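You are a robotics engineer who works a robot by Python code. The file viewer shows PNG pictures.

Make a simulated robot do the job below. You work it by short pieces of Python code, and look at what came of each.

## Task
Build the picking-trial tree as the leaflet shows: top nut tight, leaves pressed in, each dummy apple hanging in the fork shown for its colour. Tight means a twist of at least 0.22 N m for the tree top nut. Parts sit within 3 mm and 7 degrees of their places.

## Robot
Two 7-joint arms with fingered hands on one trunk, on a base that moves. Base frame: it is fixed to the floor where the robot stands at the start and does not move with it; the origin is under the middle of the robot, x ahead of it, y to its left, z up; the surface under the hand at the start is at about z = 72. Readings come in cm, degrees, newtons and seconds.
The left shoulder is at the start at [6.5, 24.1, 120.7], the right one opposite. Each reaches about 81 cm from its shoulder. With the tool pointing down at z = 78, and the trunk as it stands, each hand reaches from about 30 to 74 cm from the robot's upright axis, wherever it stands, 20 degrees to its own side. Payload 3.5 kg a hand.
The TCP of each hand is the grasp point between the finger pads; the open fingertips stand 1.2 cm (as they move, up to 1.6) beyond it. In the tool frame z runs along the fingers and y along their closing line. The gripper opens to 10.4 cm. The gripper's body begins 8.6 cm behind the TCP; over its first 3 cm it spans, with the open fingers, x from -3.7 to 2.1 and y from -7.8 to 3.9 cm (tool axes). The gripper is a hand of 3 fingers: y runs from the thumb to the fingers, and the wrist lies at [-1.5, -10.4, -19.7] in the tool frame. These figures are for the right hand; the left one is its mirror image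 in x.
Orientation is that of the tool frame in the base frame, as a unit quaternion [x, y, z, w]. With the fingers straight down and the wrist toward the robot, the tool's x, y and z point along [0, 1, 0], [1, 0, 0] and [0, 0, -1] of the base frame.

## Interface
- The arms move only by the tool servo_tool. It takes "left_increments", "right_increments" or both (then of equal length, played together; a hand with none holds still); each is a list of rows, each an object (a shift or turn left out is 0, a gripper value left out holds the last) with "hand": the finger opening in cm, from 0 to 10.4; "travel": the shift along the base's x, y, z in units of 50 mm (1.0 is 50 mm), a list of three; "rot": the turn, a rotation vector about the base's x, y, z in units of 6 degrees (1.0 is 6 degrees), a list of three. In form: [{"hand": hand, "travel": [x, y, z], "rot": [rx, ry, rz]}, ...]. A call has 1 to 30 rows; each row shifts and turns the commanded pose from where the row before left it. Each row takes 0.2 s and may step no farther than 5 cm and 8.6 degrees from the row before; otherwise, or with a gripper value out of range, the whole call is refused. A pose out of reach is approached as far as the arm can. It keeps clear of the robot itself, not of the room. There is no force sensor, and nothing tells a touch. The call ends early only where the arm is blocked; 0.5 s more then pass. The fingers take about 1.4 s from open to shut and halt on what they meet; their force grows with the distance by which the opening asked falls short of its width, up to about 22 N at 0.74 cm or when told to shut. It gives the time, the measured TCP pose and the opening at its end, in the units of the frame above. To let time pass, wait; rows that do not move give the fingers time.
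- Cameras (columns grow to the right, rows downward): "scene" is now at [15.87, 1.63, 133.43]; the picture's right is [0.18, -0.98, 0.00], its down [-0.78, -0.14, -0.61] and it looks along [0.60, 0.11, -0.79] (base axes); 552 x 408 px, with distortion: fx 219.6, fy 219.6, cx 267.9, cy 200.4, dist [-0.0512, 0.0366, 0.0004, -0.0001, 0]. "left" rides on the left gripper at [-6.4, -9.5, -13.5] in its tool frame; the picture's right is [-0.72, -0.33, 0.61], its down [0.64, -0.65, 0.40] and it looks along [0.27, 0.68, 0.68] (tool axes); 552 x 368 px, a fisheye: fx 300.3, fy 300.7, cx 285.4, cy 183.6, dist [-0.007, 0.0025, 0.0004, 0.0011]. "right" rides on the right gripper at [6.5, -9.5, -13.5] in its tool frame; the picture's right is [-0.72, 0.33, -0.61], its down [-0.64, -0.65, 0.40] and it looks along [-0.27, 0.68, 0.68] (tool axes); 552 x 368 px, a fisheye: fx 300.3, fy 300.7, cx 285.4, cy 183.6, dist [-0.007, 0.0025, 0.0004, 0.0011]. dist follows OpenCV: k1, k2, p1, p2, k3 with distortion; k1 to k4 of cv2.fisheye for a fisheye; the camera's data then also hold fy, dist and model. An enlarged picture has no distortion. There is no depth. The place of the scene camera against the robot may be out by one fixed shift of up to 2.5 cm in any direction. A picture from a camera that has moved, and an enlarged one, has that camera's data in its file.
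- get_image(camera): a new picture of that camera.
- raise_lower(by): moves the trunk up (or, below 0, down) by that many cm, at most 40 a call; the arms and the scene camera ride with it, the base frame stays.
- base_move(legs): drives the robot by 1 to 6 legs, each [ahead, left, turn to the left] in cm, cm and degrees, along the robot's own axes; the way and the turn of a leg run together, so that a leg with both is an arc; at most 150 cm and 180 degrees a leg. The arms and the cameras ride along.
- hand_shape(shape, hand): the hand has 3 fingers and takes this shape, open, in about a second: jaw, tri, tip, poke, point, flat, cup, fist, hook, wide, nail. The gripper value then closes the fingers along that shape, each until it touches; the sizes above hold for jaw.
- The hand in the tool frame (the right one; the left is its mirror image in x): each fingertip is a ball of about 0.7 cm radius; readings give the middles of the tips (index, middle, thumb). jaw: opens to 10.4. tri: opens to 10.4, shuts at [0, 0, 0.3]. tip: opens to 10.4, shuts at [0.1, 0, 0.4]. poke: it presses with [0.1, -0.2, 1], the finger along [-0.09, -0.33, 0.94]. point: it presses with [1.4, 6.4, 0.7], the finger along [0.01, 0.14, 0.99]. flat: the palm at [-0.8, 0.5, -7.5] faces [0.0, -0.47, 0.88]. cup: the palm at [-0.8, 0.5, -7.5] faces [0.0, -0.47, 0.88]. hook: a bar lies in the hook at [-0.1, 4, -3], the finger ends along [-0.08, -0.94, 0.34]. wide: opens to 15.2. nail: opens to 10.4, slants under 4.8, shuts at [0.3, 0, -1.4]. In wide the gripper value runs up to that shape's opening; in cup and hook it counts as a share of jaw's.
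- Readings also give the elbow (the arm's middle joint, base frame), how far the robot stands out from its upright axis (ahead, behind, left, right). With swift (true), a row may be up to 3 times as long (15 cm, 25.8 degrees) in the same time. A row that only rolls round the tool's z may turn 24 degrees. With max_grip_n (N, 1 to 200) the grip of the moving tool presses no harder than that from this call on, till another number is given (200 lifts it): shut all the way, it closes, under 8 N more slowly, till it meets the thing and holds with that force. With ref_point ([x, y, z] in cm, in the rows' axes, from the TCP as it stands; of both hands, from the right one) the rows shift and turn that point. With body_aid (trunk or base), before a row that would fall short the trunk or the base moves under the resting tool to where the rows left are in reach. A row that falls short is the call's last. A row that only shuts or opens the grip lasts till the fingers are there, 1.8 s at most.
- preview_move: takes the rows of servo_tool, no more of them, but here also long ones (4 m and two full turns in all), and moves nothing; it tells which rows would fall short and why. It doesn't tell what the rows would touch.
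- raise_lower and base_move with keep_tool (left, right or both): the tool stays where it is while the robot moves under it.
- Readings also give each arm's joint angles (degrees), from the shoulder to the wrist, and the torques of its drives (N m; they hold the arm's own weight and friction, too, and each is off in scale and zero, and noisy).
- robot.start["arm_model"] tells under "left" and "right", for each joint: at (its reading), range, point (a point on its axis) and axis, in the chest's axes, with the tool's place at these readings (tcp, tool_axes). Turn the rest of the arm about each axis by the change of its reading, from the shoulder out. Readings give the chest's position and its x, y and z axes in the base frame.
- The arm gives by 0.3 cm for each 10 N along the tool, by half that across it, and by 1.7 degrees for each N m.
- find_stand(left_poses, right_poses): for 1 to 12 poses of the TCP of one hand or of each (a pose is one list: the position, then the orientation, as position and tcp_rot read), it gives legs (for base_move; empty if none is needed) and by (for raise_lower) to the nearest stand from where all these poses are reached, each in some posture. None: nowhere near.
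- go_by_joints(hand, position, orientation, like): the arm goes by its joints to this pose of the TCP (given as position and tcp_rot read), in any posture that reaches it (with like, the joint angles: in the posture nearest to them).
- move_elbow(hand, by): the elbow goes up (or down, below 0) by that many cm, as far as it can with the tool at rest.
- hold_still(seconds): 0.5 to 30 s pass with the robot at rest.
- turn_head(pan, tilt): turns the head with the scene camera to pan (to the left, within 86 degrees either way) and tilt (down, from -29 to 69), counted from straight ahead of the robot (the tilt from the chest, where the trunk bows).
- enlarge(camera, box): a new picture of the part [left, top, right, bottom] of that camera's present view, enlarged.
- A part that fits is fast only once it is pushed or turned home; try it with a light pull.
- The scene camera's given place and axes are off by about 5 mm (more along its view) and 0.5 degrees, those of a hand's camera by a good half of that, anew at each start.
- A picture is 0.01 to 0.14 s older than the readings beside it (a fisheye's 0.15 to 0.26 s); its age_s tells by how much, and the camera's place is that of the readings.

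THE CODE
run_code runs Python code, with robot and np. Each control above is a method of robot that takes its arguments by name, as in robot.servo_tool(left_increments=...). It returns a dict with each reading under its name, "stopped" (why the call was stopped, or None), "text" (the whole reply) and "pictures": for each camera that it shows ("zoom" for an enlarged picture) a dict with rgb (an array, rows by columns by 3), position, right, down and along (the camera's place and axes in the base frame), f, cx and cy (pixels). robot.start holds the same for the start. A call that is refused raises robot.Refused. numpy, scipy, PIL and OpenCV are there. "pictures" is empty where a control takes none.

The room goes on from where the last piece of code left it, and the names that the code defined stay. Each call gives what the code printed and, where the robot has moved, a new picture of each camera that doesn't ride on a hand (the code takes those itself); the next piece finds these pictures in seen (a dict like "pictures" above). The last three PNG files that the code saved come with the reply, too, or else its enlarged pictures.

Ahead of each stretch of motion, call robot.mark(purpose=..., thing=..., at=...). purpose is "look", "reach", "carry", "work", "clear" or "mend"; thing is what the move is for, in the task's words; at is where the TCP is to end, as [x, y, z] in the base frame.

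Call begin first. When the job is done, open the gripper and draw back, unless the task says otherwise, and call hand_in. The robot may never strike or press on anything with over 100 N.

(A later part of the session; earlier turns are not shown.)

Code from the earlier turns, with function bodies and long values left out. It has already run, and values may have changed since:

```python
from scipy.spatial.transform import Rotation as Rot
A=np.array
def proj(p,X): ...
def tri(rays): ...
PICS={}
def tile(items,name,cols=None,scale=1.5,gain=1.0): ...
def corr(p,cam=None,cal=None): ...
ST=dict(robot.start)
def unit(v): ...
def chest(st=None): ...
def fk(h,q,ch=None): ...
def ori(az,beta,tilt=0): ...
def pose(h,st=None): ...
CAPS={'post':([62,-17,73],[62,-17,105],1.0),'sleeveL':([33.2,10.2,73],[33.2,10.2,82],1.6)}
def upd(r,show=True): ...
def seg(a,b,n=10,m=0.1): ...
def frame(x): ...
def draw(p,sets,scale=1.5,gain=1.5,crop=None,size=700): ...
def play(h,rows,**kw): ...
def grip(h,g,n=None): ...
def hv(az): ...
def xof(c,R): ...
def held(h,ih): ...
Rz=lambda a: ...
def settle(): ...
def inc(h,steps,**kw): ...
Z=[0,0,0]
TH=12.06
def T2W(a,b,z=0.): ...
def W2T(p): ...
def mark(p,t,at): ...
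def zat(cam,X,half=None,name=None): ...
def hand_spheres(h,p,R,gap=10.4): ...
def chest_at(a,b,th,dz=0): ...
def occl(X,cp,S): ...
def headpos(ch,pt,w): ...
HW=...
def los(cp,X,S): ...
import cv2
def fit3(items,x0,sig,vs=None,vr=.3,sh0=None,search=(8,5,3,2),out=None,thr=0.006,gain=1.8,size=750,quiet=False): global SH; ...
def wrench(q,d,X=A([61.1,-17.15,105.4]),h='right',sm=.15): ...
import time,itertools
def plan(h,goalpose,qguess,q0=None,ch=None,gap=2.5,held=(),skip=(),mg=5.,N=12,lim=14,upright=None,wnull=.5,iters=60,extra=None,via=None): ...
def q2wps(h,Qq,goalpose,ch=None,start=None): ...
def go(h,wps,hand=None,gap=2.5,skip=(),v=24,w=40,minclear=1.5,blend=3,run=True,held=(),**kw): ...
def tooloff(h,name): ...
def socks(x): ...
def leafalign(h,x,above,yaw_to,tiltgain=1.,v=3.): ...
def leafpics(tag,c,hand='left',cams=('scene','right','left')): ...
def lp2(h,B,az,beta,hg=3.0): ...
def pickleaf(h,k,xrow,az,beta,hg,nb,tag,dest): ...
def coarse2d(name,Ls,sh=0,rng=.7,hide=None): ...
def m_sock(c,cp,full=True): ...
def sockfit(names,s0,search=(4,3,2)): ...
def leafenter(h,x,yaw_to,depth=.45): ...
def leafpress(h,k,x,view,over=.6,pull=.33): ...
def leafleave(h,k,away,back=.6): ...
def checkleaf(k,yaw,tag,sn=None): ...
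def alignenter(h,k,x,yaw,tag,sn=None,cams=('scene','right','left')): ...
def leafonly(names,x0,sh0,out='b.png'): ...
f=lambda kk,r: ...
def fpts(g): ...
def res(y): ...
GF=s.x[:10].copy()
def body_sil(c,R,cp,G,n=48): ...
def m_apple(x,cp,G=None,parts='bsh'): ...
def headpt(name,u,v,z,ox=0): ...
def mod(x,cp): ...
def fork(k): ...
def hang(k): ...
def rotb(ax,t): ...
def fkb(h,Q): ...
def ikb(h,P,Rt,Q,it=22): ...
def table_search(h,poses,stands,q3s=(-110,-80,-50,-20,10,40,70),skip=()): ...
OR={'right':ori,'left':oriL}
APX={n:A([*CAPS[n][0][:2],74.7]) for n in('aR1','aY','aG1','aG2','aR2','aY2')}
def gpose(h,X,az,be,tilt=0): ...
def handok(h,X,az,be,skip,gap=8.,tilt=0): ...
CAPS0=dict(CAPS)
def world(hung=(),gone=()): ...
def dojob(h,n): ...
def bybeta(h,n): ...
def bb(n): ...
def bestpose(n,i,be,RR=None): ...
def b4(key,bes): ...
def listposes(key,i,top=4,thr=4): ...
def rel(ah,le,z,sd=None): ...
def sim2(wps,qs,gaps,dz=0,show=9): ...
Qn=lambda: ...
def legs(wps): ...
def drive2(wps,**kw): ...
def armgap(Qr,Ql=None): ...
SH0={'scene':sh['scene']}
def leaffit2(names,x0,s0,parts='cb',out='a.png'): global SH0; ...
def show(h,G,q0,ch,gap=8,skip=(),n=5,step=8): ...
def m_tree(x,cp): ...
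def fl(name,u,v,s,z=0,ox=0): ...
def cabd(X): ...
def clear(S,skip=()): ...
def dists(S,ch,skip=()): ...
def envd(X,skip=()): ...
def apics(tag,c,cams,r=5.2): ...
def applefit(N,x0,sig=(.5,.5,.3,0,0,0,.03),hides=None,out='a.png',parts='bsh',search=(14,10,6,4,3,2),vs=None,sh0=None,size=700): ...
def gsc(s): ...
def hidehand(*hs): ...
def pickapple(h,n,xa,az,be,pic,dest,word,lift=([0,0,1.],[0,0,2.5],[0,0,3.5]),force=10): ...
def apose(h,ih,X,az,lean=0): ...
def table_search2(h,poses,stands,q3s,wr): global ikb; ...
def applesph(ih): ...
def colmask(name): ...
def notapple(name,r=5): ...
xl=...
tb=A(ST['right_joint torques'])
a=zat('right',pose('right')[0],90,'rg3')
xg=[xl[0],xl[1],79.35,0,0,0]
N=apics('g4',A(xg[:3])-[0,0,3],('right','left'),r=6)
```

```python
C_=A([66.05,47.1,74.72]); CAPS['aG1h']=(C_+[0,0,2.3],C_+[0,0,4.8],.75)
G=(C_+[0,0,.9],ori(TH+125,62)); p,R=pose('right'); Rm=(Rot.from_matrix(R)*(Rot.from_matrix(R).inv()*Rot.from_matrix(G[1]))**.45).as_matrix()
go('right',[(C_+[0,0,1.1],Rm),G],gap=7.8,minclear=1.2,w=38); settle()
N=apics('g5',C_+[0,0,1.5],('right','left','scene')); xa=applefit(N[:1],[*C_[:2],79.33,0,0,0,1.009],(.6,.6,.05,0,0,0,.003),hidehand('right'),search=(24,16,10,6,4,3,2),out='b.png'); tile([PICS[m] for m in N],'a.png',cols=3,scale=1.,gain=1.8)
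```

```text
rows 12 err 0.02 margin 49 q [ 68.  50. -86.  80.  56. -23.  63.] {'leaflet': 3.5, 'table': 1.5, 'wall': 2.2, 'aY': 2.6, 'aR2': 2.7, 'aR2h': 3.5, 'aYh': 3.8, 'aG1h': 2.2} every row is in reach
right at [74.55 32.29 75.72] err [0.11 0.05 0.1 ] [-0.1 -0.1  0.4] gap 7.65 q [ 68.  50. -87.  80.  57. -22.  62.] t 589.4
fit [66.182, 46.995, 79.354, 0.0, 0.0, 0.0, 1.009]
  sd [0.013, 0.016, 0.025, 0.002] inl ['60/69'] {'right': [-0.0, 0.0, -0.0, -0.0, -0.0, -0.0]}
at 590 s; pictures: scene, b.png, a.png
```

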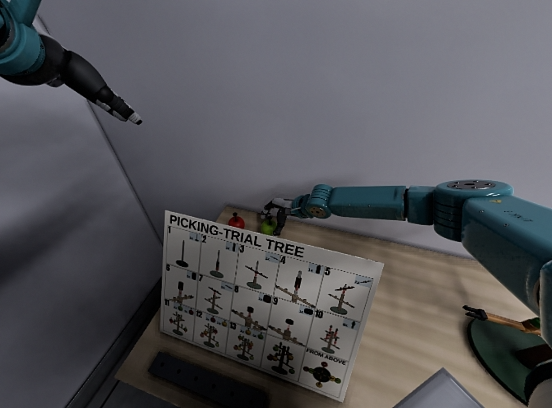

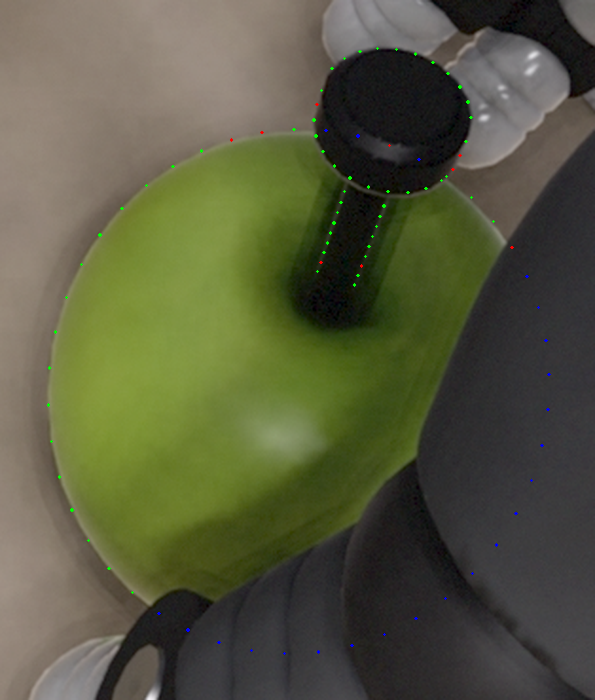

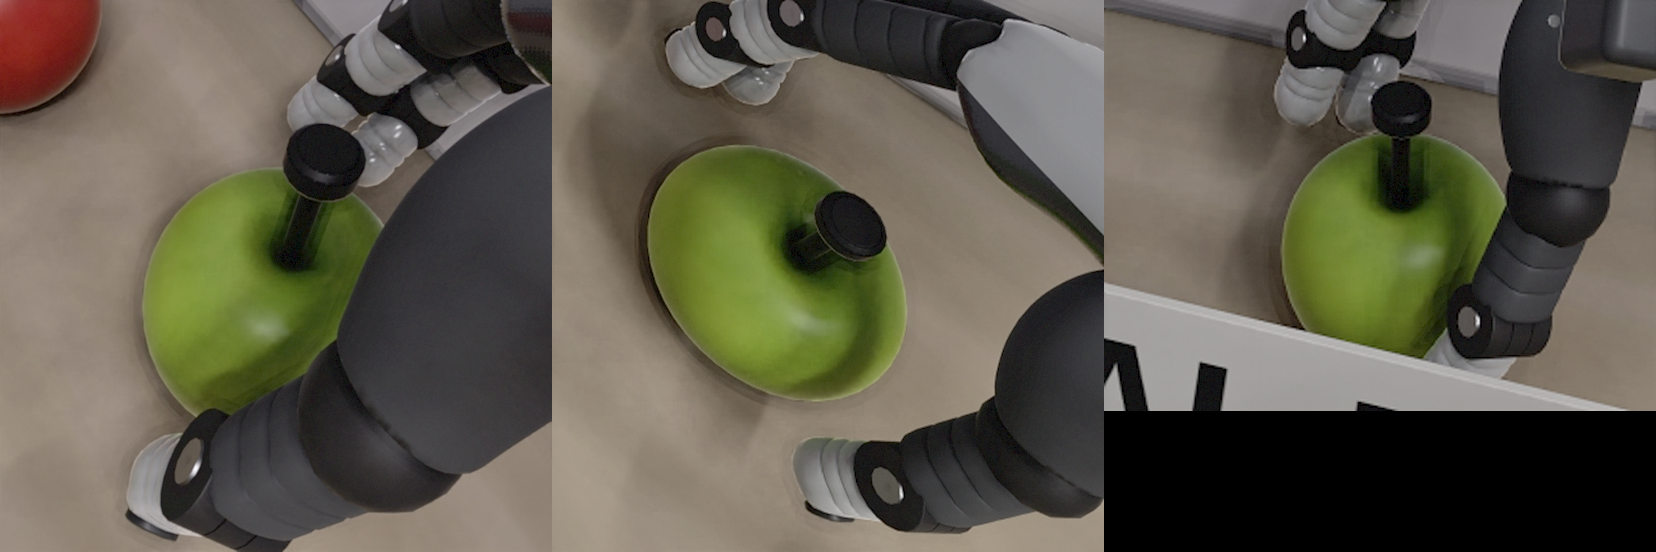

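```python
p,R=pose('right'); ctr=xa[:3]+[0,0,gsc(xa[6])[2]]; e=R.T@(ctr-tooloff('right','rg5'))-A([-.15,-.1,.35]); print(e)
inc('right',[(R@e,Z,2)]); t0=ST['t']; grip('right',0,14); print(ST['t']-t0)
upd(robot.hold_still(seconds=.6)); print(ST['right_finger_gap'],ST['right_fingertips'])
N=apics('g6',C_+[0,0,1.5],('right','left','scene')); tile([PICS[m] for m in N],'a.png',cols=3,scale=1.,gain=1.8)
```

```text
[-0.32 -0.01  0.56]
right at [66.03 47.13 75.02] gap 7.65 tq [12.0, 3.23, 5.95, 1.48, -0.14, 0.74, 0.1]
gap 4.78 [[0.59, 2.92, 0.39], [-1.13, 3.08, 0.41], [0.01, -3.23, 0.31]] p [66.03 47.15 75.05]
1.6999999999999318
4.62 [[0.59, 2.92, 0.39], [-1.13, 2.97, 0.44], [0.01, -3.23, 0.31]]
at 593 s; pictures: scene, a.png
```

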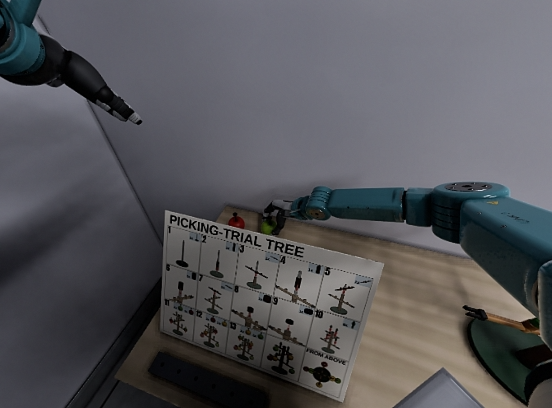

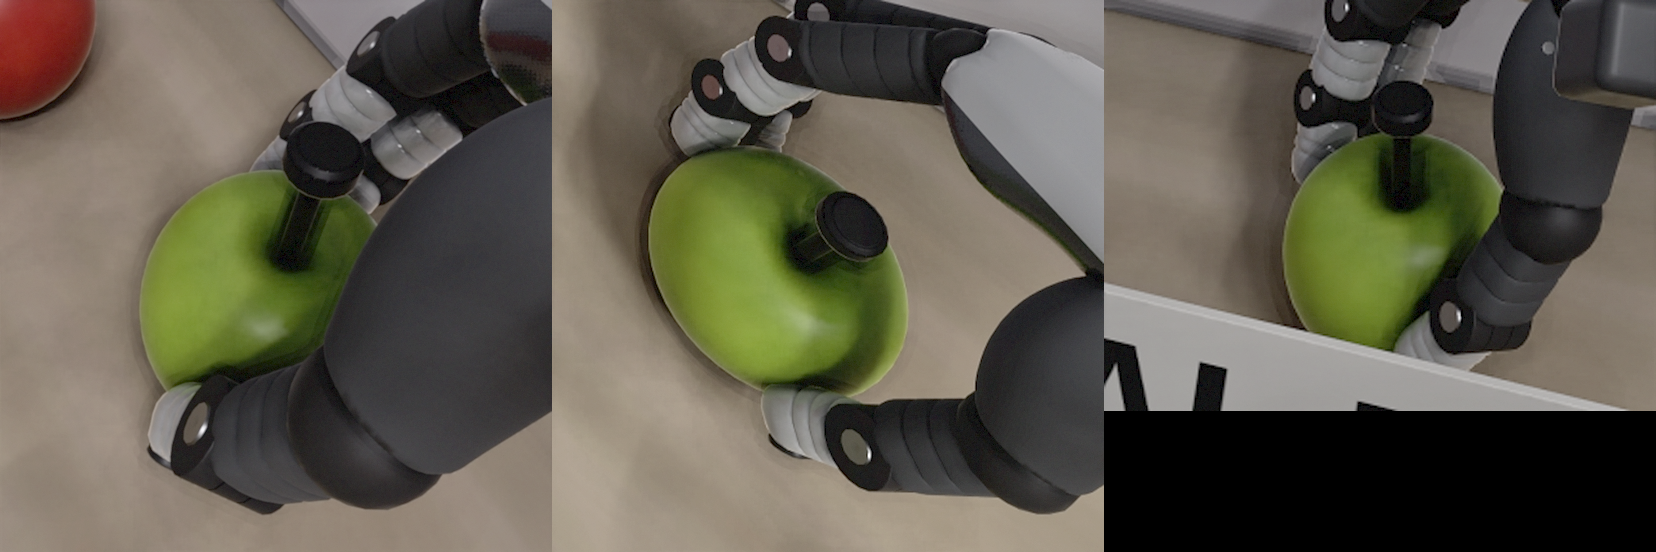

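```python
CAPS.pop('aG1h',None); mark('carry','green dummy apple',hang('lonR')-[0,0,4.4])
p,R=pose('right'); off=tooloff('right','rg6'); ih=(R.T@(xa[:3]-off),R.T.copy())
inc('right',[([-.1,0,1.],Z,1),([-.6,0,2.5],Z,1),([-1.3,-.3,3.5],Z,1),([-1.,-.5,3.],Z,1)]); settle()
def inhand_apple(h,ih,sc,tag,out='a.png'):
    p,R=pose(h); N=apics(tag,p+[0,0,1.5],(h,)); off=tooloff(h,N[0]); xg=xof(off+R@ih[0],R@ih[1])
    xl=applefit(N,[*xg,sc],(.2,.2,.2,4,4,0,.003),hidehand(h),out=out,search=(14,10,6,4,3,2))
    ih=(R.T@(xl[:3]-off),R.T@frame(xl)[1]); print('in hand',ih[0].round(2),'tilt',xl[3:5].round(1),'gap',ST[h+'_finger_gap']); return ih
print(ih[0]); IHr=inhand_apple('right',ih,1.009,'g7')
```

```text
right at [63.19 46.41 84.84] gap 4.59 tq [12.79, 2.37, 6.82, 1.46, -0.13, 0.88, 0.05]
[ 1.87 -0.07 -3.9 ]
fit [63.297, 46.27, 88.927, 0.626, 0.956, -0.104, 1.007]
  sd [0.022, 0.026, 0.04, 0.122, 0.13, 0.003] inl ['46/69'] {'right': [-0.0, -0.0, 0.0, 0.0, -0.0, 0.0]}
in hand [ 1.77  0.02 -3.7 ] tilt [0.6 1. ] gap 4.59
at 595 s; pictures: scene, a.png
```

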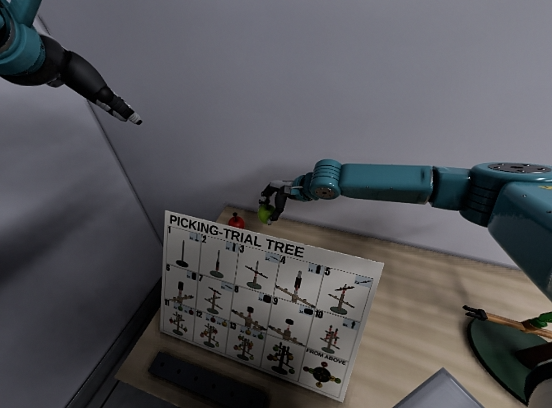

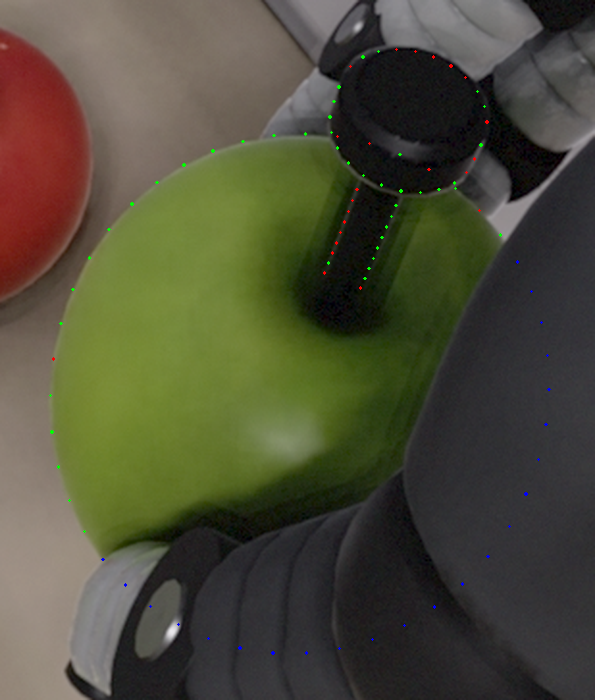

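```python
def gpose(h,X,az,be,tilt=0):
    s=1 if h=='right' else -1; R=OR[h](az+TH,be,tilt); return A(X,float)-R@A([-.15*s,-.1,.35]),R
def world(hung=(),gone=()):
    gone=set(gone)|{g+'h' for g in gone}; CAPS.clear(); CAPS.update({k_:v for k_,v in CAPS0.items() if k_ not in gone})
    for k_ in hung: CAPS['A'+k_]=(hang(k_)-[0,0,4.7],hang(k_)-[0,0,4.69],2.85)
STS4=[(13.5,b_,t_,-5) for b_ in(2,6,10,14,18) for t_ in(-44,-38,-32,-26)]
BES=(55,65,75,85); R4={}
J4={('left','aR1'):(('lonR',),()),('left','lonL'):(('lonR',),()),('left','aR2'):((),('aR1',)),('left','midF'):(('lonL','lonR'),()),('left','aG2'):((),('aR1','aR2')),('left','topL'):(('lonL','lonR','midF','midN'),()),
    ('left','aY'):((),('aR1','aR2','aG2')),('left','topR'):(('lonL','lonR','midF','midN'),()),('right','lonR'):((),()),('right','aY2'):((),()),('right','midN'):(('lonL','lonR'),())}
t0=time.time()
for (h,n),w in J4.items():
    world(*w); X=APX[n] if n in APX else hang(n)+[0,0,-4.27]
    L=[(az,be) for be in (BES if h=='left' else (45,62)) for az in range(-165,181,15) if handok(h,X,az,be,(n,),gap=7.4)>.9]
    R4[h,n]=(L,*table_search(h,[gpose(h,X,az,be) for az,be in L],STS4,skip=(n,),q3s=(-125,-105,-85,-65,-40,-15,10,35)))
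world(); print(time.time()-t0)
PAIRS=[('left','aR1','lonL'),('left','aR2','midF'),('left','aG2','topL'),('left','aY','topR'),('right','aY2','midN'),('right','lonR','lonR')]
M={p:np.minimum(b4((p[0],p[1]),bes),b4((p[0],p[2]),bes)) for p in PAIRS for bes in [BES if p[0]=='left' else (45,62) if p[1]=='aY2' else (62,)]}
tab=np.stack([M[p].max(1) for p in PAIRS],1)
St=np.vstack([np.c_[np.linspace(a_,b_,30),np.full(30,r_*.8)] for n,(a_,b_,r_) in CAPS.items() if n in('post','brM','brT','LmidN','LlonR')])
for i,sd in enumerate(STS4): print(sd,tab[i].round(1),los(headpos(chest_at(*sd),[-15,45],HW),hang('lonR'),St))
```

```text
11.534597873687744
(13.5, 2, -44, -5) [ 7.5  7.4  6.3 -9.  10.3 12. ] 4.5
(13.5, 2, -38, -5) [ 7.3  6.1  6.3 -9.   8.3 13. ] 4.3
(13.5, 2, -32, -5) [ 7.3  4.9  5.4 -9.   6.5 13.3] 4.0
(13.5, 2, -26, -5) [ 7.2  4.2  5.  -9.   6.  13.8] 3.3
(13.5, 6, -44, -5) [ 7.5  7.1  7.4 -9.  12.3 11.7] 4.2
(13.5, 6, -38, -5) [ 7.3  6.2  6.4 -9.  10.2 12.6] 3.7
(13.5, 6, -32, -5) [ 7.3  5.5  5.9 -9.   8.3 13.3] 3.1
(13.5, 6, -26, -5) [ 7.2  4.7  5.2 -9.   6.7 13.3] 2.5
(13.5, 10, -44, -5) [ 7.5  8.5  7.5 -9.  14.6 11.7] 3.6
(13.5, 10, -38, -5) [ 7.3  6.7  6.5 -9.  12.6 11.7] 3.0
(13.5, 10, -32, -5) [ 7.2  6.   6.3 -9.  10.6 12.6] 2.3
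(13.5, 10, -26, -5) [ 6.4  5.2  5.8 -9.   9.  12.6] 1.8
(13.5, 14, -44, -5) [ 7.5  9.   8.4 -9.  14.6  9.5] 2.8
(13.5, 14, -38, -5) [ 7.2  7.9  6.9 -9.  14.6 11.7] 2.2
(13.5, 14, -32, -5) [ 6.3  6.6  6.4 -9.  13.3 11.7] 1.7
(13.5, 14, -26, -5) [ 5.4  3.5  6.3 -9.  11.6 12.6] 1.1
(13.5, 18, -44, -5) [ 7.2  8.6  7.6 -9.  14.6  6.3] 2.2
(13.5, 18, -38, -5) [ 6.8  7.3  7.3 -9.  14.6  9.1] 1.6
(13.5, 18, -32, -5) [ 5.8 -9.   6.9 -9.  14.6 10.6] 1.1
(13.5, 18, -26, -5) [ 4.6 -9.   7.6 -9.  14.6 11.7] 0.6
at 595 s; pictures: none, as the robot has not moved
```

```python
i=STS4.index((13.5,14,-38,-5))
for key in R4:
    if key[1] not in('aY','topR'): listposes(key,i,top=2,thr=5)
S3=(13.5,12,-38,-5)
GU=(T2W(63,21,117),apose('right',IHr,[0,0,0],115)[1])
Qq=plan('right',GU,[120,70,-85,120,80,-70,80],held=applesph(IHr),gap=5,N=8,upright=IHr[1][:,2]); print(np.c_[Qq,A([W2T(fk('right',q,chest())[0]) for q in Qq]),A([W2T(fk('right',q,chest())[2][3]) for q in Qq])].round(0))
sim2([S3[:3]],{'right':Qq[-1],'left':Qn()['left']},{'right':5,'left':3},show=12)
```

```text
aR1 (60, 55) 5.9 [88, 25, -125, 71, 107, -97, -116]
    aR1 (75, 55) 5.6 [88, 26, -125, 63, 117, -96, -114]
    aR1 (60, 65) 7.3 [91, 31, -125, 76, 110, -91, -123]
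    aR1 (75, 65) 7.3 [91, 32, -125, 70, 118, -89, -118]
    aR1 (180, 75) 7.3 [92, 72, -125, 98, 138, -29, -64]
    aR1 (45, 75) 7.3 [94, 35, -125, 85, 104, -88, -136]
    aR1 (60, 85) 7.3 [95, 42, -125, 82, 116, -82, -140]
    aR1 (150, 85) 7.3 [94, 67, -125, 95, 135, -41, -87]
    lonL (-150, 55) 5.5 [99, 35, -125, 96, 56, -7, 80]
    lonL (-90, 75) 5.6 [104, 9, -125, 104, 49, -77, 153]
    lonL (-90, 85) 7.2 [106, 4, -125, 96, 61, -78, 143]
    lonL (120, 85) 7.1 [91, 16, -105, 60, 131, -65, -81]
    aR2 (45, 55) 7.3 [86, 71, -125, 92, 68, -90, -143]
    aR2 (30, 55) 5.2 [85, 76, -125, 102, 54, -90, -147]
    aR2 (-120, 65) 6.6 [-29, 98, -40, 71, 45, 47, 76]
    aR2 (45, 65) 5.6 [89, 74, -125, 90, 74, -87, -155]
    aR2 (-135, 75) 7.9 [-28, 101, -40, 74, 39, 44, 65]
    aR2 (-120, 75) 7.3 [-44, 110, -40, 83, 75, 46, 51]
    aR2 (-150, 85) 7.5 [9, 98, -65, 77, 17, 38, 62]
    aR2 (-135, 85) 6.6 [3, 102, -65, 85, 42, 29, 52]
    midF (-135, 55) 8.5 [96, 12, -105, 48, 113, -28, 30]
    midF (-120, 55) 7.6 [97, 15, -105, 62, 69, -30, 84]
    midF (-135, 65) 9.5 [98, 10, -105, 48, 97, -34, 41]
    midF (-150, 65) 7.0 [91, 2, -85, 26, 108, -47, -1]
    midF (-150, 75) 8.3 [98, 2, -105, 34, 111, -41, 9]
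    midF (-165, 85) 6.5 [94, -4, -85, 23, 96, -51, -14]
    aG2 (90, 55) 6.4 [86, 73, -125, 86, 100, -89, -120]
    aG2 (75, 55) 6.3 [85, 74, -125, 96, 88, -91, -121]
    aG2 (90, 65) 6.4 [88, 79, -125, 89, 102, -86, -129]
    aG2 (75, 65) 6.4 [88, 80, -125, 97, 91, -87, -131]
    aG2 (90, 75) 6.4 [90, 85, -125, 89, 105, -83, -139]
    aG2 (75, 75) 6.4 [91, 85, -125, 96, 95, -85, -143]
    aG2 (135, 85) 6.9 [21, 95, -65, 81, 142, -66, -138]
    aG2 (90, 85) 6.5 [92, 89, -125, 88, 109, -81, -150]
    topL (-150, 55) 12.5 [107, 34, -105, 98, 90, -30, 55]
    topL (-135, 55) 12.2 [108, 35, -105, 107, 59, -38, 96]
    topL (-150, 65) 13.5 [110, 31, -105, 100, 80, -38, 63]
    topL (-135, 65) 12.5 [111, 30, -105, 106, 62, -47, 93]
    topL (-135, 75) 13.2 [113, 25, -105, 104, 64, -57, 90]
    topL (-120, 75) 12.5 [114, 20, -105, 105, 60, -68, 108]
    topL (-120, 85) 10.8 [115, 14, -105, 99, 65, -76, 101]
    topL (-105, 85) 9.4 [115, 9, -105, 95, 68, -85, 114]
    lonR (45, 45) 11.0 [75, 33, -85, 50, 123, -22, 7]
    lonR (30, 45) 8.9 [73, 37, -85, 65, 51, -17, 87]
    lonR (60, 62) 11.7 [80, 25, -85, 39, 113, -37, -4]
    lonR (45, 62) 10.1 [88, 31, -105, 57, 90, -22, 45]
    aY2 (30, 45) 15.2 [11, 49, -15, 88, 74, -26, 29]
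    aY2 (45, 45) 15.1 [20, 47, -15, 75, 98, -41, -6]
    aY2 (45, 62) 14.2 [30, 60, -40, 88, 72, -30, 27]
    aY2 (60, 62) 14.2 [50, 62, -65, 77, 112, -30, -13]
    midN (75, 45) 14.6 [79, 59, -85, 99, 119, -34, 8]
    midN (60, 45) 11.2 [93, 63, -105, 111, 86, -16, 52]
    midN (60, 62) 9.2 [83, 60, -85, 116, 61, -42, 66]
    midN (45, 62) 6.9 [98, 58, -105, 123, 41, -48, 103]
plan cost 4.0 t 1.4 min clear [5.7, 6.5, 7.0, 7.2, 6.8, 6.7, 6.9, 7.3, 7.8]
[[ 74.  57. -83.  99.  53. -36.  71.  71.  32.  85.  64.  -9. 108.]
 [ 79.  61. -82. 106.  56. -42.  71.  71.  31.  89.  64. -10. 110.]
 [ 83.  64. -80. 111.  60. -48.  72.  70.  30.  93.  64. -12. 112.]
 [ 87.  66. -77. 116.  64. -54.  73.  69.  29.  97.  64. -13. 113.]
 [ 92.  69. -75. 120.  68. -60.  74.  68.  28. 102.  63. -14. 114.]
 [ 97.  70. -72. 123.  73. -67.  76.  67.  26. 106.  63. -15. 116.]
 [102.  71. -69. 126.  78. -73.  78.  66.  25. 109.  63. -15. 117.]
 [107.  72. -65. 127.  83. -80.  80.  64.  23. 113.  62. -16. 118.]
 [112.  72. -62. 128.  88. -87.  83.  63.  21. 117.  62. -16. 120.]]
right {'post': 7.1, 'brT': 10.5, 'LmidN': 10.8, 'LtopR': 6.5, 'LtopL': 4.5} tcp [ 33. -35. 117.] elbow [ -3. -40. 120.]
left {'wall': 6.9, 'post': 11.2, 'LtopL': 7.1} tcp [ 62. -23. 117.] elbow [ 63.  16. 118.]
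at 595 s; pictures: none, as the robot has not moved
```

```python
go('right',q2wps('right',Qq,GU),gap=5,held=applesph(IHr),minclear=3); dz=123.5-ST['right_elbow'][2]
if dz>1: upd(robot.move_elbow(hand='right',by=float(dz)))
print(Qn(),ST['right_elbow'],ST['right_finger_gap']); sim2([S3[:3]],Qn(),{'right':5,'left':3},show=12)
```

```text
rows 11 err 0.01 margin 16 q [113.  72. -62. 128.  88. -87.  83.] {} every row is in reach
right at [ 62.95  20.83 117.21] err [-0.01 -0.18  0.21] [0.2 0.1 0. ] gap 4.6 q [113.  72. -61. 128.  88. -87.  82.] t 597.3
{'right': array([145.1,  74.3, -98.1, 127.8,  92. , -77. ,  83. ]), 'left': array([101.3,  21.5, -60.4,  95.3,  54.7, -89.3,  97. ])} [62.78, -5.54, 123.28] 4.59
right {'post': 10.1, 'LtopR': 9.7, 'LtopL': 6.4} tcp [ 33. -35. 117.] elbow [ -6. -39. 123.]
left {'wall': 6.9, 'post': 11.2, 'LtopL': 7.1} tcp [ 62. -23. 117.] elbow [ 63.  16. 118.]
at 599 s; pictures: scene
```

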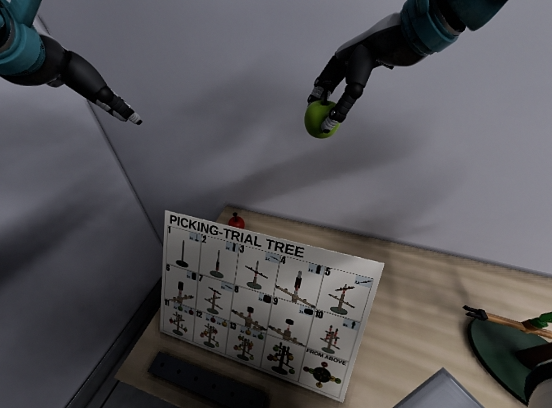

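```python
drive2([S3[:3]]); settle()
def m_fork(x,cp,parts='bp'):
    """visible edges; x = root (3), yaw"""
    Lb,W,Hb,L,s,zt,zb,Ll,zl,stp=GF; Rf=Rz(x[3]); O=A(x[:3]); q=Rf.T@(cp-O); E=[]
    def prism(poly,z0,z1,skip=()):
        n=len(poly); poly=A(poly,float); cen=poly.mean(0); vis=[]
        for i in range(n):
            a,b=poly[i],poly[(i+1)%n]; nn=A([b[1]-a[1],a[0]-b[0]]); nn*=np.sign(nn@(a-cen)); vis.append(nn@(q[:2]-a)>0 and i not in skip)
        for i in range(n):
            a,b=poly[i],poly[(i+1)%n]
            if i in skip: continue
            if vis[i] or q[2]>z1: E.append(([*a,z1],[*b,z1]))
            if vis[i] or q[2]<z0: E.append(([*a,z0],[*b,z0]))
        for i in range(n):
            if vis[i]!=vis[i-1] and i not in skip and (i-1)%n not in skip: E.append(([*poly[i],z0],[*poly[i],z1]))
    if 'b' in parts: prism([(-Lb,-W),(0,-W),(0,W),(-Lb,W)],-Hb,Hb)
    for g in(1,-1):
        prism([(0,g*W),(0,g*s),(L-Ll,g*s),(L-Ll,g*W)],zb,zt,skip=(0,2))
        prism([(L-Ll,g*W),(L-Ll,g*s),(L,g*stp),(L,g*W)],zb,zl)
    return [O+seg(a,b,max(3,int(np.linalg.norm(A(a)-b)*4.5)),.15)@Rf.T for a,b in E]
def inside_fork(P,m=0.):
    Lb,W,Hb,L,s,zt,zb,Ll,zl,stp=GF; u,v,z=P[...,0],np.abs(P[...,1]),P[...,2]
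    return ((u>-Lb+m)&(u<-m)&(v<W-m)&(np.abs(z)<Hb-m))|((u>-.1)&(u<L-Ll+.1)&(v>s+m)&(v<W-m)&(z>zb+m)&(z<zt-m))|((u>L-Ll+m)&(u<L-m)&(v>s+m+(u-L+Ll)/Ll*(stp-s))&(v<W-m)&(z>zb+m)&(z<zl-m))|((u<-Lb+.1)&(u>-9)&(np.hypot(v,z)<.6))
def forkhide(O,yaw,extra=None):
    def f(U,X,cp):
        d=cp-X; d/=np.linalg.norm(d,axis=1)[:,None]; P=(X[:,None]+d[:,None]*np.arange(.06,4,.05)[None,:,None]-O)@Rz(yaw); h=inside_fork(P,.015).any(1)
        return h|extra(U,X,cp) if extra else h
    return f
def dark(name):
    im=PICS[name]['rgb'].astype(float); mx=im.max(2); return (mx<np.percentile(mx,60)*.45)
def forkshift(name,k,sh=0,rng=.8,extra=None):
    """camera shift that lays the fork's outline on the picture"""
    O,y=fork(k); cp=corr(PICS[name])['position']; Ls=m_fork([*O,y],cp); hid=forkhide(O,y,extra); Ls=[l for l in Ls if hid(None,l,cp).mean()<.4]
    return coarse2d(name,Ls,sh,rng)
k='lonR'; O,yf=fork(k); N=apics('f1',O+hv(yf)*.8,('scene','left','right'),r=3.2); tile([PICS[m] for m in N],'a.png',cols=3,scale=1.,gain=1.8)
```

```text
stand [ 12.9  11.7 -36.8  -4.9] None t 602.7
at 603 s; pictures: scene, a.png
```

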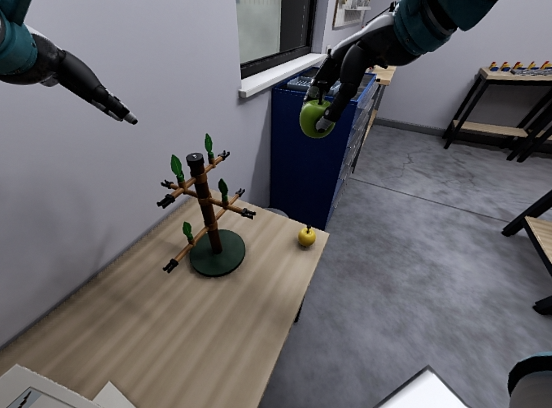

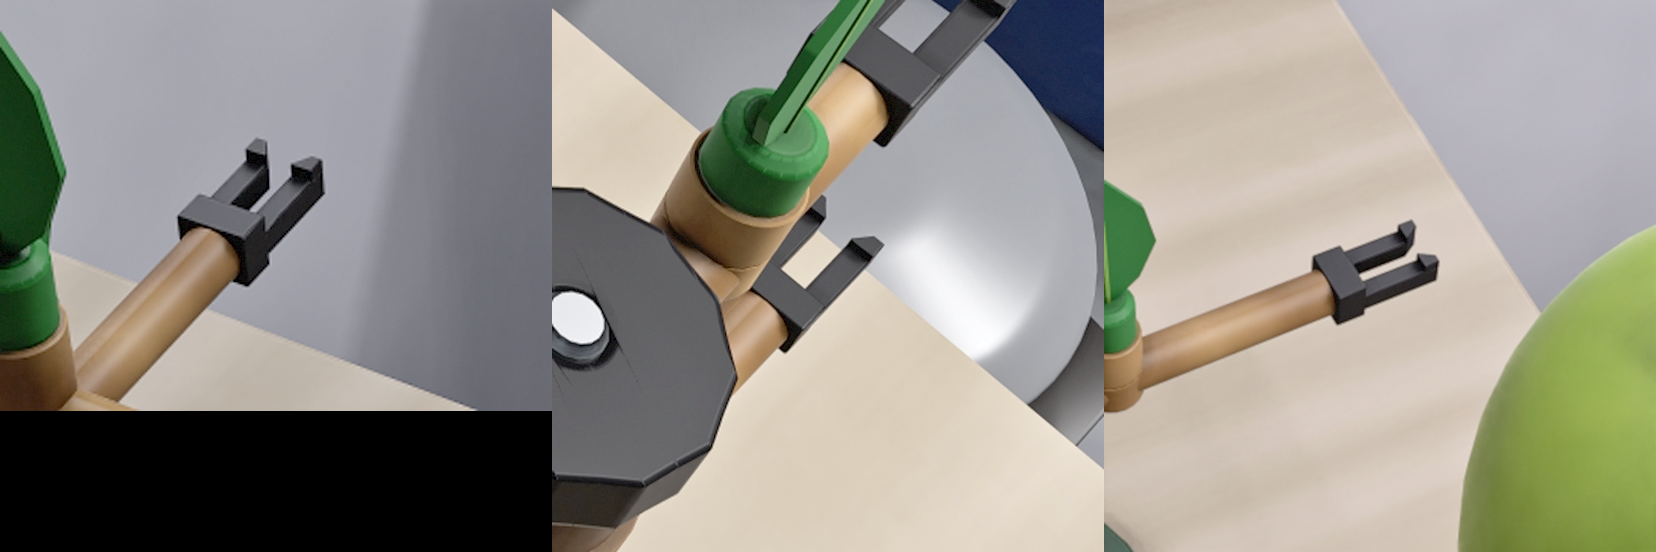

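```python
sh={PICS[m]['cam']:forkshift(m,k,rng=1.2) for m in N}; print(sh)
xf=fit3([(m,lambda x,cp:m_fork(x,cp),forkhide(O,yf)) for m in N],[*O,yf],[.5,.5,.05,.5],vs={'scene':.3,'left':.3,'right':.3},vr=.05,sh0=sh,search=(6,4,3,2),out='a.png',size=500)
def trifork(N,sh,O):
    rays=[]
    for m in N:
        c=corr(PICS[m]); d=unit(O-(c['position']+sh[PICS[m]['cam']])); rays.append((c['position'],d))
    return tri(rays)
print(trifork(N,SH,xf[:3]),O)
```

```text
{'scene': array([-0.28, -0.26, -0.04]), 'left': array([-0.15, -0.18,  0.07]), 'right': array([-0.12, -0.  , -0.09])}
fit [64.794, -30.649, 85.585, -76.685]
  sd [0.168, 0.167, 0.048, 0.108] inl ['75/97', '66/97', '96/105'] {'left': [-0.21, -0.17, -0.14, -0.01, 0.01, -0.0], 'right': [-0.1, 0.02, -0.26, -0.0, 0.01, 0.0], 'scene': [-0.2, -0.34, -0.21, -0.0, -0.0, -0.0]}
(array([ 65.13, -30.62,  85.53]), [0.14723728617311327, 0.0877690011718766, 0.12539630899756393]) [ 64.89 -30.77  85.57]
at 603 s; pictures: a.png
```

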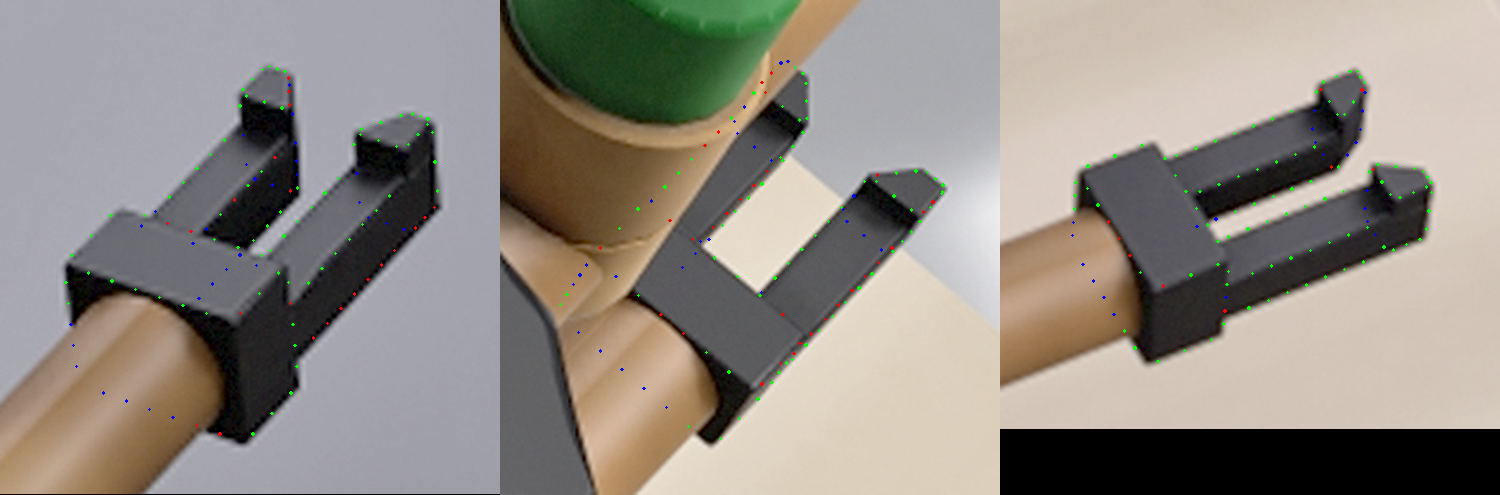

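```python
def fpt(k,u,z=1.05,v=0.): O,y=fork(k); return O+Rz(y)@A([u,v,z])
for az in(45,55,65):
    G=apose('right',IHr,fpt(k,6.3),az); print(az); show('right',G,[80,25,-85,39,113,-37,-4],chest(),gap=5,n=2)
az=52; G1=apose('right',IHr,fpt(k,6.3),az); G=apose('right',IHr,fpt(k,3.1),az)
Qq=plan('right',G1,[82,28,-90,45,105,-30,15],held=applesph(IHr),gap=5,N=10,upright=IHr[1][:,2]); print(np.c_[Qq,A([W2T(fk('right',q,chest())[0]) for q in Qq])].round(0),armgap(Qq))
jw=q2wps('right',Qq,G1)+[G]; go('right',jw,gap=5,held=applesph(IHr),run=False)
```

```text
45
   [ 81.  30. -87.  46.  91. -30.  29.] 44 [ 18. -38. 107.] {'brL': 6.7, 'brT': 5.4, 'LlonR': 7.1} 23.1
   [ 86.  30. -98.  46. 101. -26.  28.] 44 [ 19. -38. 109.] {'brL': 6.8, 'brT': 5.4, 'LlonR': 7.2} 23.2
   [  90.   29. -109.   46.  111.  -23.   25.] 38 [ 19. -38. 110.] {'brL': 6.7, 'brT': 5.4, 'LlonR': 7.1} 23.1
55
   [ 79.  24. -73.  30. 103. -40.  -3.] 28 [ 21. -36. 106.] {'brL': 7.0, 'brT': 6.8, 'LlonR': 8.6} 21.4
   [ 81.  24. -84.  30. 113. -37.  -5.] 28 [ 21. -36. 107.] {'brL': 7.0, 'brT': 6.8, 'LlonR': 8.6} 21.5
   [ 84.  24. -95.  30. 125. -35.  -7.] 28 [ 21. -36. 108.] {'brL': 7.0, 'brT': 6.8, 'LlonR': 8.6} 21.6
65
plan cost 8.3 t 3.0 min clear [19.3, 16.7, 14.9, 14.2, 12.2, 11.3, 11.6, 10.0, 7.1, 4.3, 2.1]
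[[ 145.   74.  -98.  128.   92.  -77.   83.   34.  -35.  117.]
 [ 139.   73. -101.  120.   92.  -69.   72.   36.  -37.  115.]
 [ 133.   71. -103.  113.   93.  -62.   61.   39.  -40.  112.]
 [ 127.   68. -105.  105.   95.  -55.   51.   41.  -43.  109.]
 [ 121.   65. -106.   96.   98.  -49.   43.   43.  -46.  105.]
 [ 115.   60. -106.   87.  101.  -44.   35.   45.  -49.  102.]
 [ 109.   55. -105.   78.  105.  -40.   27.   47.  -51.   98.]
 [ 103.   50. -104.   68.  109.  -37.   21.   49.  -52.   95.]
 [  96.   43. -101.   57.  112.  -35.   15.   51.  -53.   91.]
 [  90.   36.  -99.   47.  115.  -33.    9.   54.  -53.   87.]
 [  85.   27.  -96.   37.  118.  -31.    3.   57.  -50.   83.]] 22.8
rows 14 err 0.02 margin 17 q [  89.   31. -106.   52.  111.  -24.   20.] {'brL': 0.1} every row is in reach
at 603 s; pictures: scene
```

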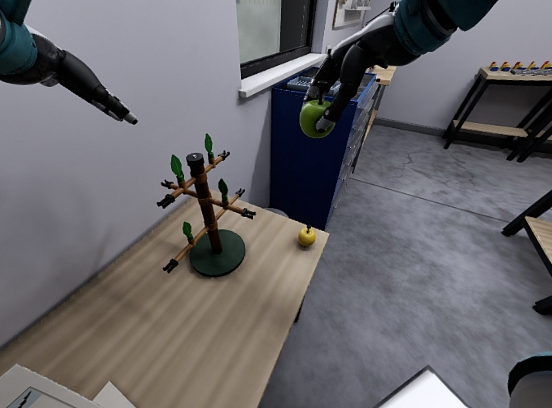

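```python
G=apose('right',IHr,fpt(k,3.3),az); jw[-1]=G
print('hand at release',{k_:v for k_,v in clear(hand_spheres('right',*apose('right',IHr,hang(k),az),7.)).items() if v<4})
go('right',jw,gap=5,held=applesph(IHr),minclear=.1,v=20); settle()
def capmask(names):
    S=np.vstack([np.c_[np.linspace(a_,b_,max(2,int(np.linalg.norm(a_-b_)*1.5))),np.full(max(2,int(np.linalg.norm(a_-b_)*1.5)),r_)] for n,(a_,b_,r_) in CAPS.items() if n in names]); return S
def applefork(h,k,x0,sc,tag,cams,sh0=None,coarse=True,out='a.png',forkcams=None,u=None,sig=(.4,.4,.4,4,4)):
    """apple against fork, both seen in the same pictures"""
    global SH0
    O,yf=fork(k); x0=A(x0,float); N=apics(tag,(x0[:3]-[0,0,2.2])*.75+O*.25,cams,r=5.6); hh=hidehand('right','left'); G=gsc(sc)
    own={'lon':'brL','mid':'brM','top':'brT'}[k[:3]]; St=capmask([n for n in CAPS if n!=own and n[0] in 'pbLA'])
    def other(U,X,cp): return hh(U,X,cp)|occl(X,cp,St)
    def byapple(x,parts):
        c,R=frame(x); S=[[*(c+R[:,2]*.27),.72]]*('h' in parts)+[[*(c-R[:,2]*z),.22] for z in np.arange(.2,2.4,.25)]*('s' in parts)+[[*(c+R[:,2]*G[2]),2.6]]*('b' in parts)
        return lambda U,X,cp:occl(X,cp,A(S))|other(U,X,cp)
    sh=dict(sh0 or {})
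    if coarse:
        for m in N: cam=PICS[m]['cam']; sh[cam]=forkshift(m,k,sh.get(cam,np.zeros(3)),rng=.7,extra=byapple(x0,'hs'))
    x=np.r_[x0[:5],O]
    if coarse:
        rays=[]
        for m in N:
            cam=PICS[m]['cam']; c=corr(PICS[m]); Ls=m_apple([*x[:5],0],c['position'],G,'sh'); s2=coarse2d(m,Ls,sh[cam],.8); rays.append((c['position']+sh[cam],unit(x[:3]-c['position']-s2)))
        Mx=np.eye(3)*.05; b=Mx@x[:3]
        for o,d in rays: P=np.eye(3)-np.outer(d,d); Mx=Mx+P; b=b+P@o
        x[:3]=np.linalg.solve(Mx,b)
    for it in range(2):
        fh=lambda e:forkhide(O,yf,e); xx=[*x[:5],0]; its=[]
        for m in N:
            its+=[(m,lambda x,cp:m_apple([*x[:5],0],cp,G,'sh'),fh(other)),(m,lambda x,cp:m_fork([*x[5:8],yf],cp),fh(byapple(xx,'hsb')))]
        its+=[(m,lambda x,cp:m_apple([*x[:5],0],cp,G,'b'),lambda U,X,cp,m=m:fh(byapple(xx,'h'))(U,X,cp)|notapple(m)(U,X,cp)|(np.arange(len(U))%2==1)) for m in N]
        x=fit3(its,x,[*sig,.02,.02,.02],vs={'scene':.2,'right':.2,'left':.2},vr=.2,sh0=sh,search=(7,5,3) if it==0 else (3,2),quiet=it==0); sh={k_:v.copy() for k_,v in SH.items()}
    SH0=sh; ims=[]
    for m in N:
        c=corr(PICS[m]); c['position']=c['position']+sh[c['cam']]; cp=c['position']; Xa=np.vstack(m_apple([*x[:5],0],cp,G)); Xf=np.vstack(m_fork([*x[5:8],yf],cp)); Ua,Uf=proj(c,Xa),proj(c,Xf); ha=fh(other)(Ua,Xa,cp); hf=fh(byapple(xx,'hsb'))(Uf,Xf,cp)
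        ims.append(draw(PICS[m],[(Ua[~ha],'cyan'),(Uf[~hf],'red')],1.5,1.8,crop=np.vstack([Ua,Uf]),size=540))
    tile(ims,out); rel_=(x[:3]-x[5:8])@Rz(yf); zt=frame([*x[:5],0])[1][:,2]@Rz(yf)
    print('head under-side in the fork frame (out, left, up)',rel_.round(2),'lean out, left',np.degrees(zt[:2]).round(1)); return A([*x[:5],0]),rel_,zt
xa,rel_,zt=applefork('right',k,held('right',IHr),1.009,'h1',('scene','right','left'),sh0={'scene':A([-.25,-.3,-.1]),'left':A([-.2,-.17,-.05])})
```

```text
hand at release {'brL': 1.7}
rows 16 err 0.02 margin 17 q [  89.   31. -106.   51.  112.  -24.   19.] {'brL': 0.2} every row is in reach
right at [ 56.86 -47.15  82.37] err [-0.2  -0.31 -0.15] [-0.1 -0.1  0.1] gap 4.51 q [  89.   31. -106.   52.  111.  -24.   19.] t 607.3
fit [65.328, -34.264, 86.664, -2.548, -0.688, 64.887, -30.77, 85.571]
  sd [0.022, 0.022, 0.024, 0.159, 0.182, 0.02, 0.02, 0.02] inl ['31/44', '74/97', '40/44', '88/108', '39/40', '48/70', '6/14', '3/8', '2/4'] {'left': [-0.18, -0.18, 0.06, 0.04, -0.03, -0.07], 'right': [-0.03, -0.06, -0.23, 0.01, -0.02, -0.28], 'scene': [-0.22, -0.38, -0.14, 0.02, 0.02, 0.02]}
head under-side in the fork frame (out, left, up) [ 3.5  -0.36  1.09] lean out, left [-2.6 -0.1]
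at 608 s; pictures: scene, a.png
```

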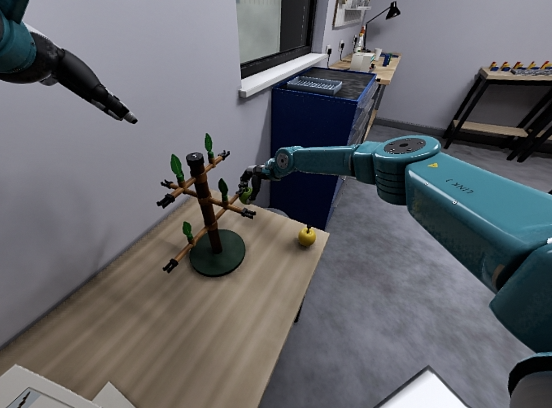

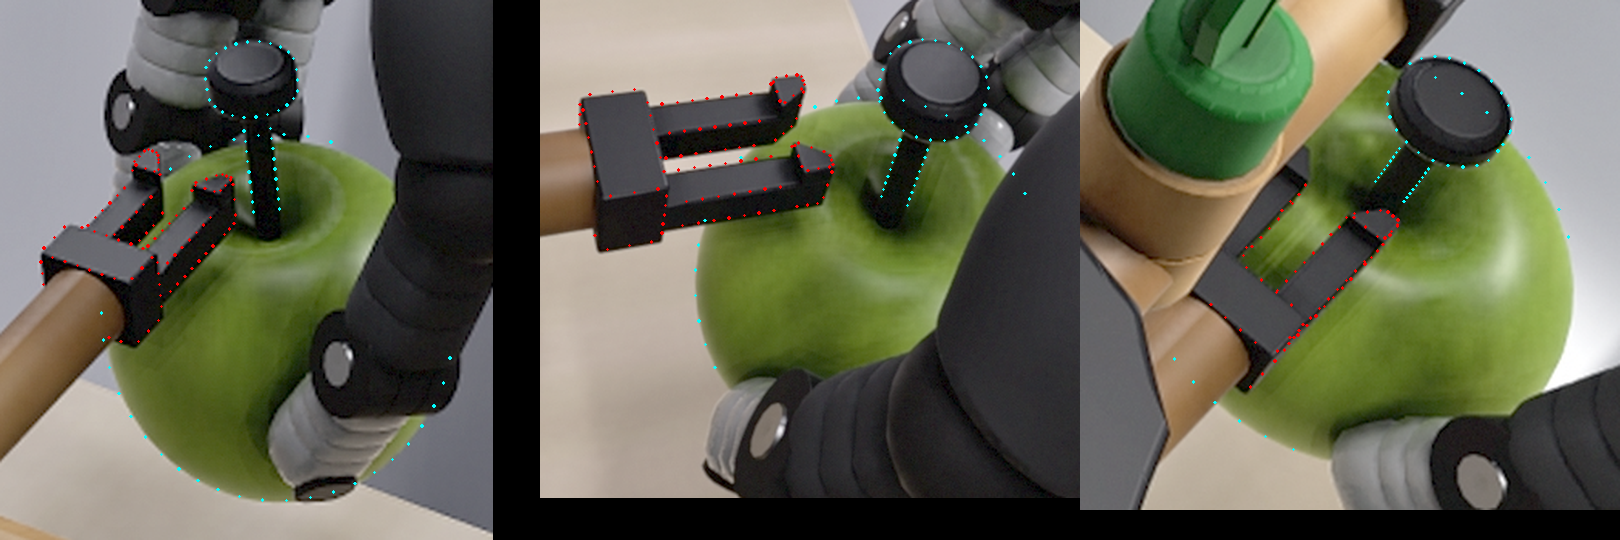

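```python
def applemove(h,k,xa,rel_,zt,pts,straighten=True):
    """pts: [(u,v,z,rows)] in the fork frame"""
    O,yf=fork(k); Rf=Rz(yf); steps=[]; cur=A(rel_,float); rv=np.degrees(np.cross(Rf@zt,[0,0,1.]))*straighten; rp=xa[:3]-pose(h)[0]-SH0.get(h,0)
    for i,(u,v,z,n) in enumerate(pts): steps.append((Rf@(A([u,v,z])-cur),rv if i==0 else Z,n)); cur=A([u,v,z])
    inc(h,steps,ref_point=[float(t) for t in rp]); settle(); return A([*(O+Rf@cur),*(xa[3:5]*(not straighten)),0])
tb=A(ST['right_joint torques'])
xg=applemove('right',k,xa,rel_,zt,[(2.75,0,1.05,2),(.95,0,1.0,4)])
wrench(ST['right_joint angles'],A(ST['right_joint torques'])-tb,X=pose('right')[0],h='right',sm=.1)
xa,rel_,zt=applefork('right',k,xg,1.009,'h2',('scene','right','left'),sh0=SH0)
```

```text
right at [ 65.46 -31.3   82.51] gap 4.59 tq [17.07, 1.53, 5.8, -0.51, 0.06, 0.94, 0.12]
[ 0.22  0.26 -0.34  0.02 -0.01  0.06] [1.44 0.68 1.3  0.1  0.1  0.11]
fit [65.121, -31.68, 86.724, 0.453, -0.538, 64.889, -30.771, 85.567]
  sd [0.021, 0.022, 0.024, 0.206, 0.187, 0.02, 0.02, 0.02] inl ['21/32', '52/65', '24/29', '43/65', '24/26', '43/51', '3/6', '4/6', '1/3'] {'left': [-0.2, -0.13, 0.15, -0.09, 0.13, 0.01], 'right': [-0.04, -0.03, -0.03, 0.04, -0.03, -0.01], 'scene': [-0.25, -0.33, -0.07, -0.08, 0.08, 0.09]}
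head under-side in the fork frame (out, left, up) [0.94 0.02 1.16] lean out, left [ 0.3 -0.6]
at 610 s; pictures: scene, a.png
```

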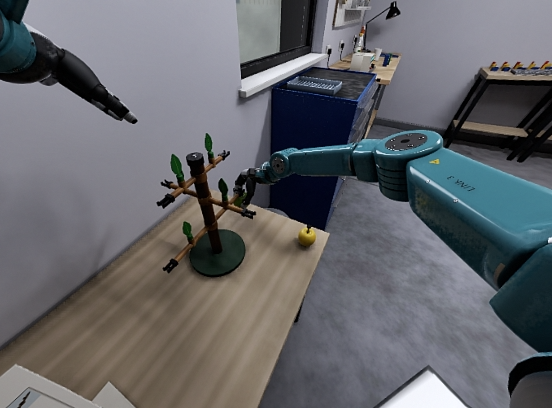

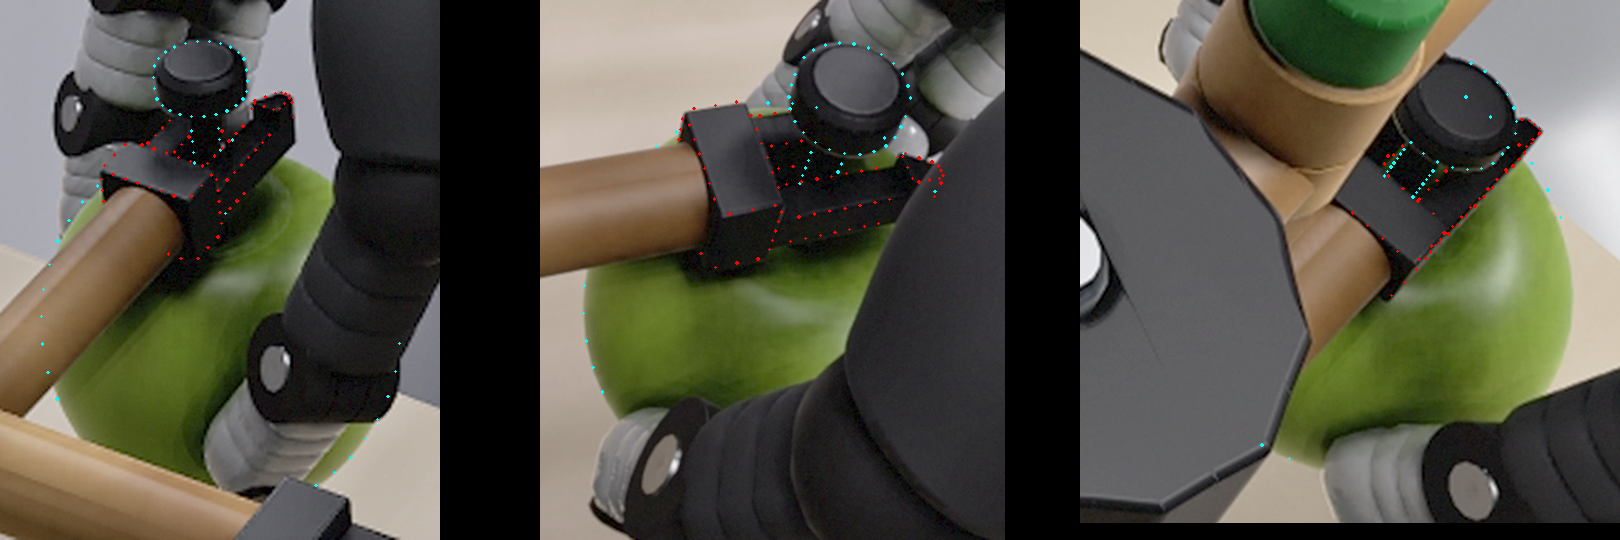

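```python
tb=A(ST['right_joint torques'])
xg=applemove('right',k,xa,rel_,zt,[(.87,0,.2,3)],straighten=False)
wrench(ST['right_joint angles'],A(ST['right_joint torques'])-tb,X=pose('right')[0],h='right',sm=.1)
xa,rel_,zt=applefork('right',k,xg,1.009,'h3',('scene','right','left'),sh0=SH0)
```

```text
right at [ 65.35 -31.37  81.55] gap 4.59 tq [16.33, 0.22, 5.73, -0.81, 0.2, 0.83, 0.08]
[ 1.32  0.09 -0.93  0.01 -0.01  0.09] [1.43 0.67 1.32 0.1  0.1  0.11]
fit [65.055, -31.63, 85.794, 0.481, -1.301, 64.887, -30.769, 85.572]
  sd [0.022, 0.022, 0.025, 0.191, 0.22, 0.02, 0.02, 0.02] inl ['24/31', '56/73', '24/33', '56/80', '12/15', '44/52', '3/3', '3/4', '2/3'] {'left': [-0.16, -0.24, -0.03, -0.13, 0.14, -0.14], 'right': [-0.06, -0.04, -0.12, 0.13, -0.09, -0.09], 'scene': [-0.19, -0.39, -0.14, -0.02, -0.02, 0.13]}
head under-side in the fork frame (out, left, up) [ 0.88 -0.03  0.22] lean out, left [ 0.2 -1.4]
at 611 s; pictures: scene, a.png
```

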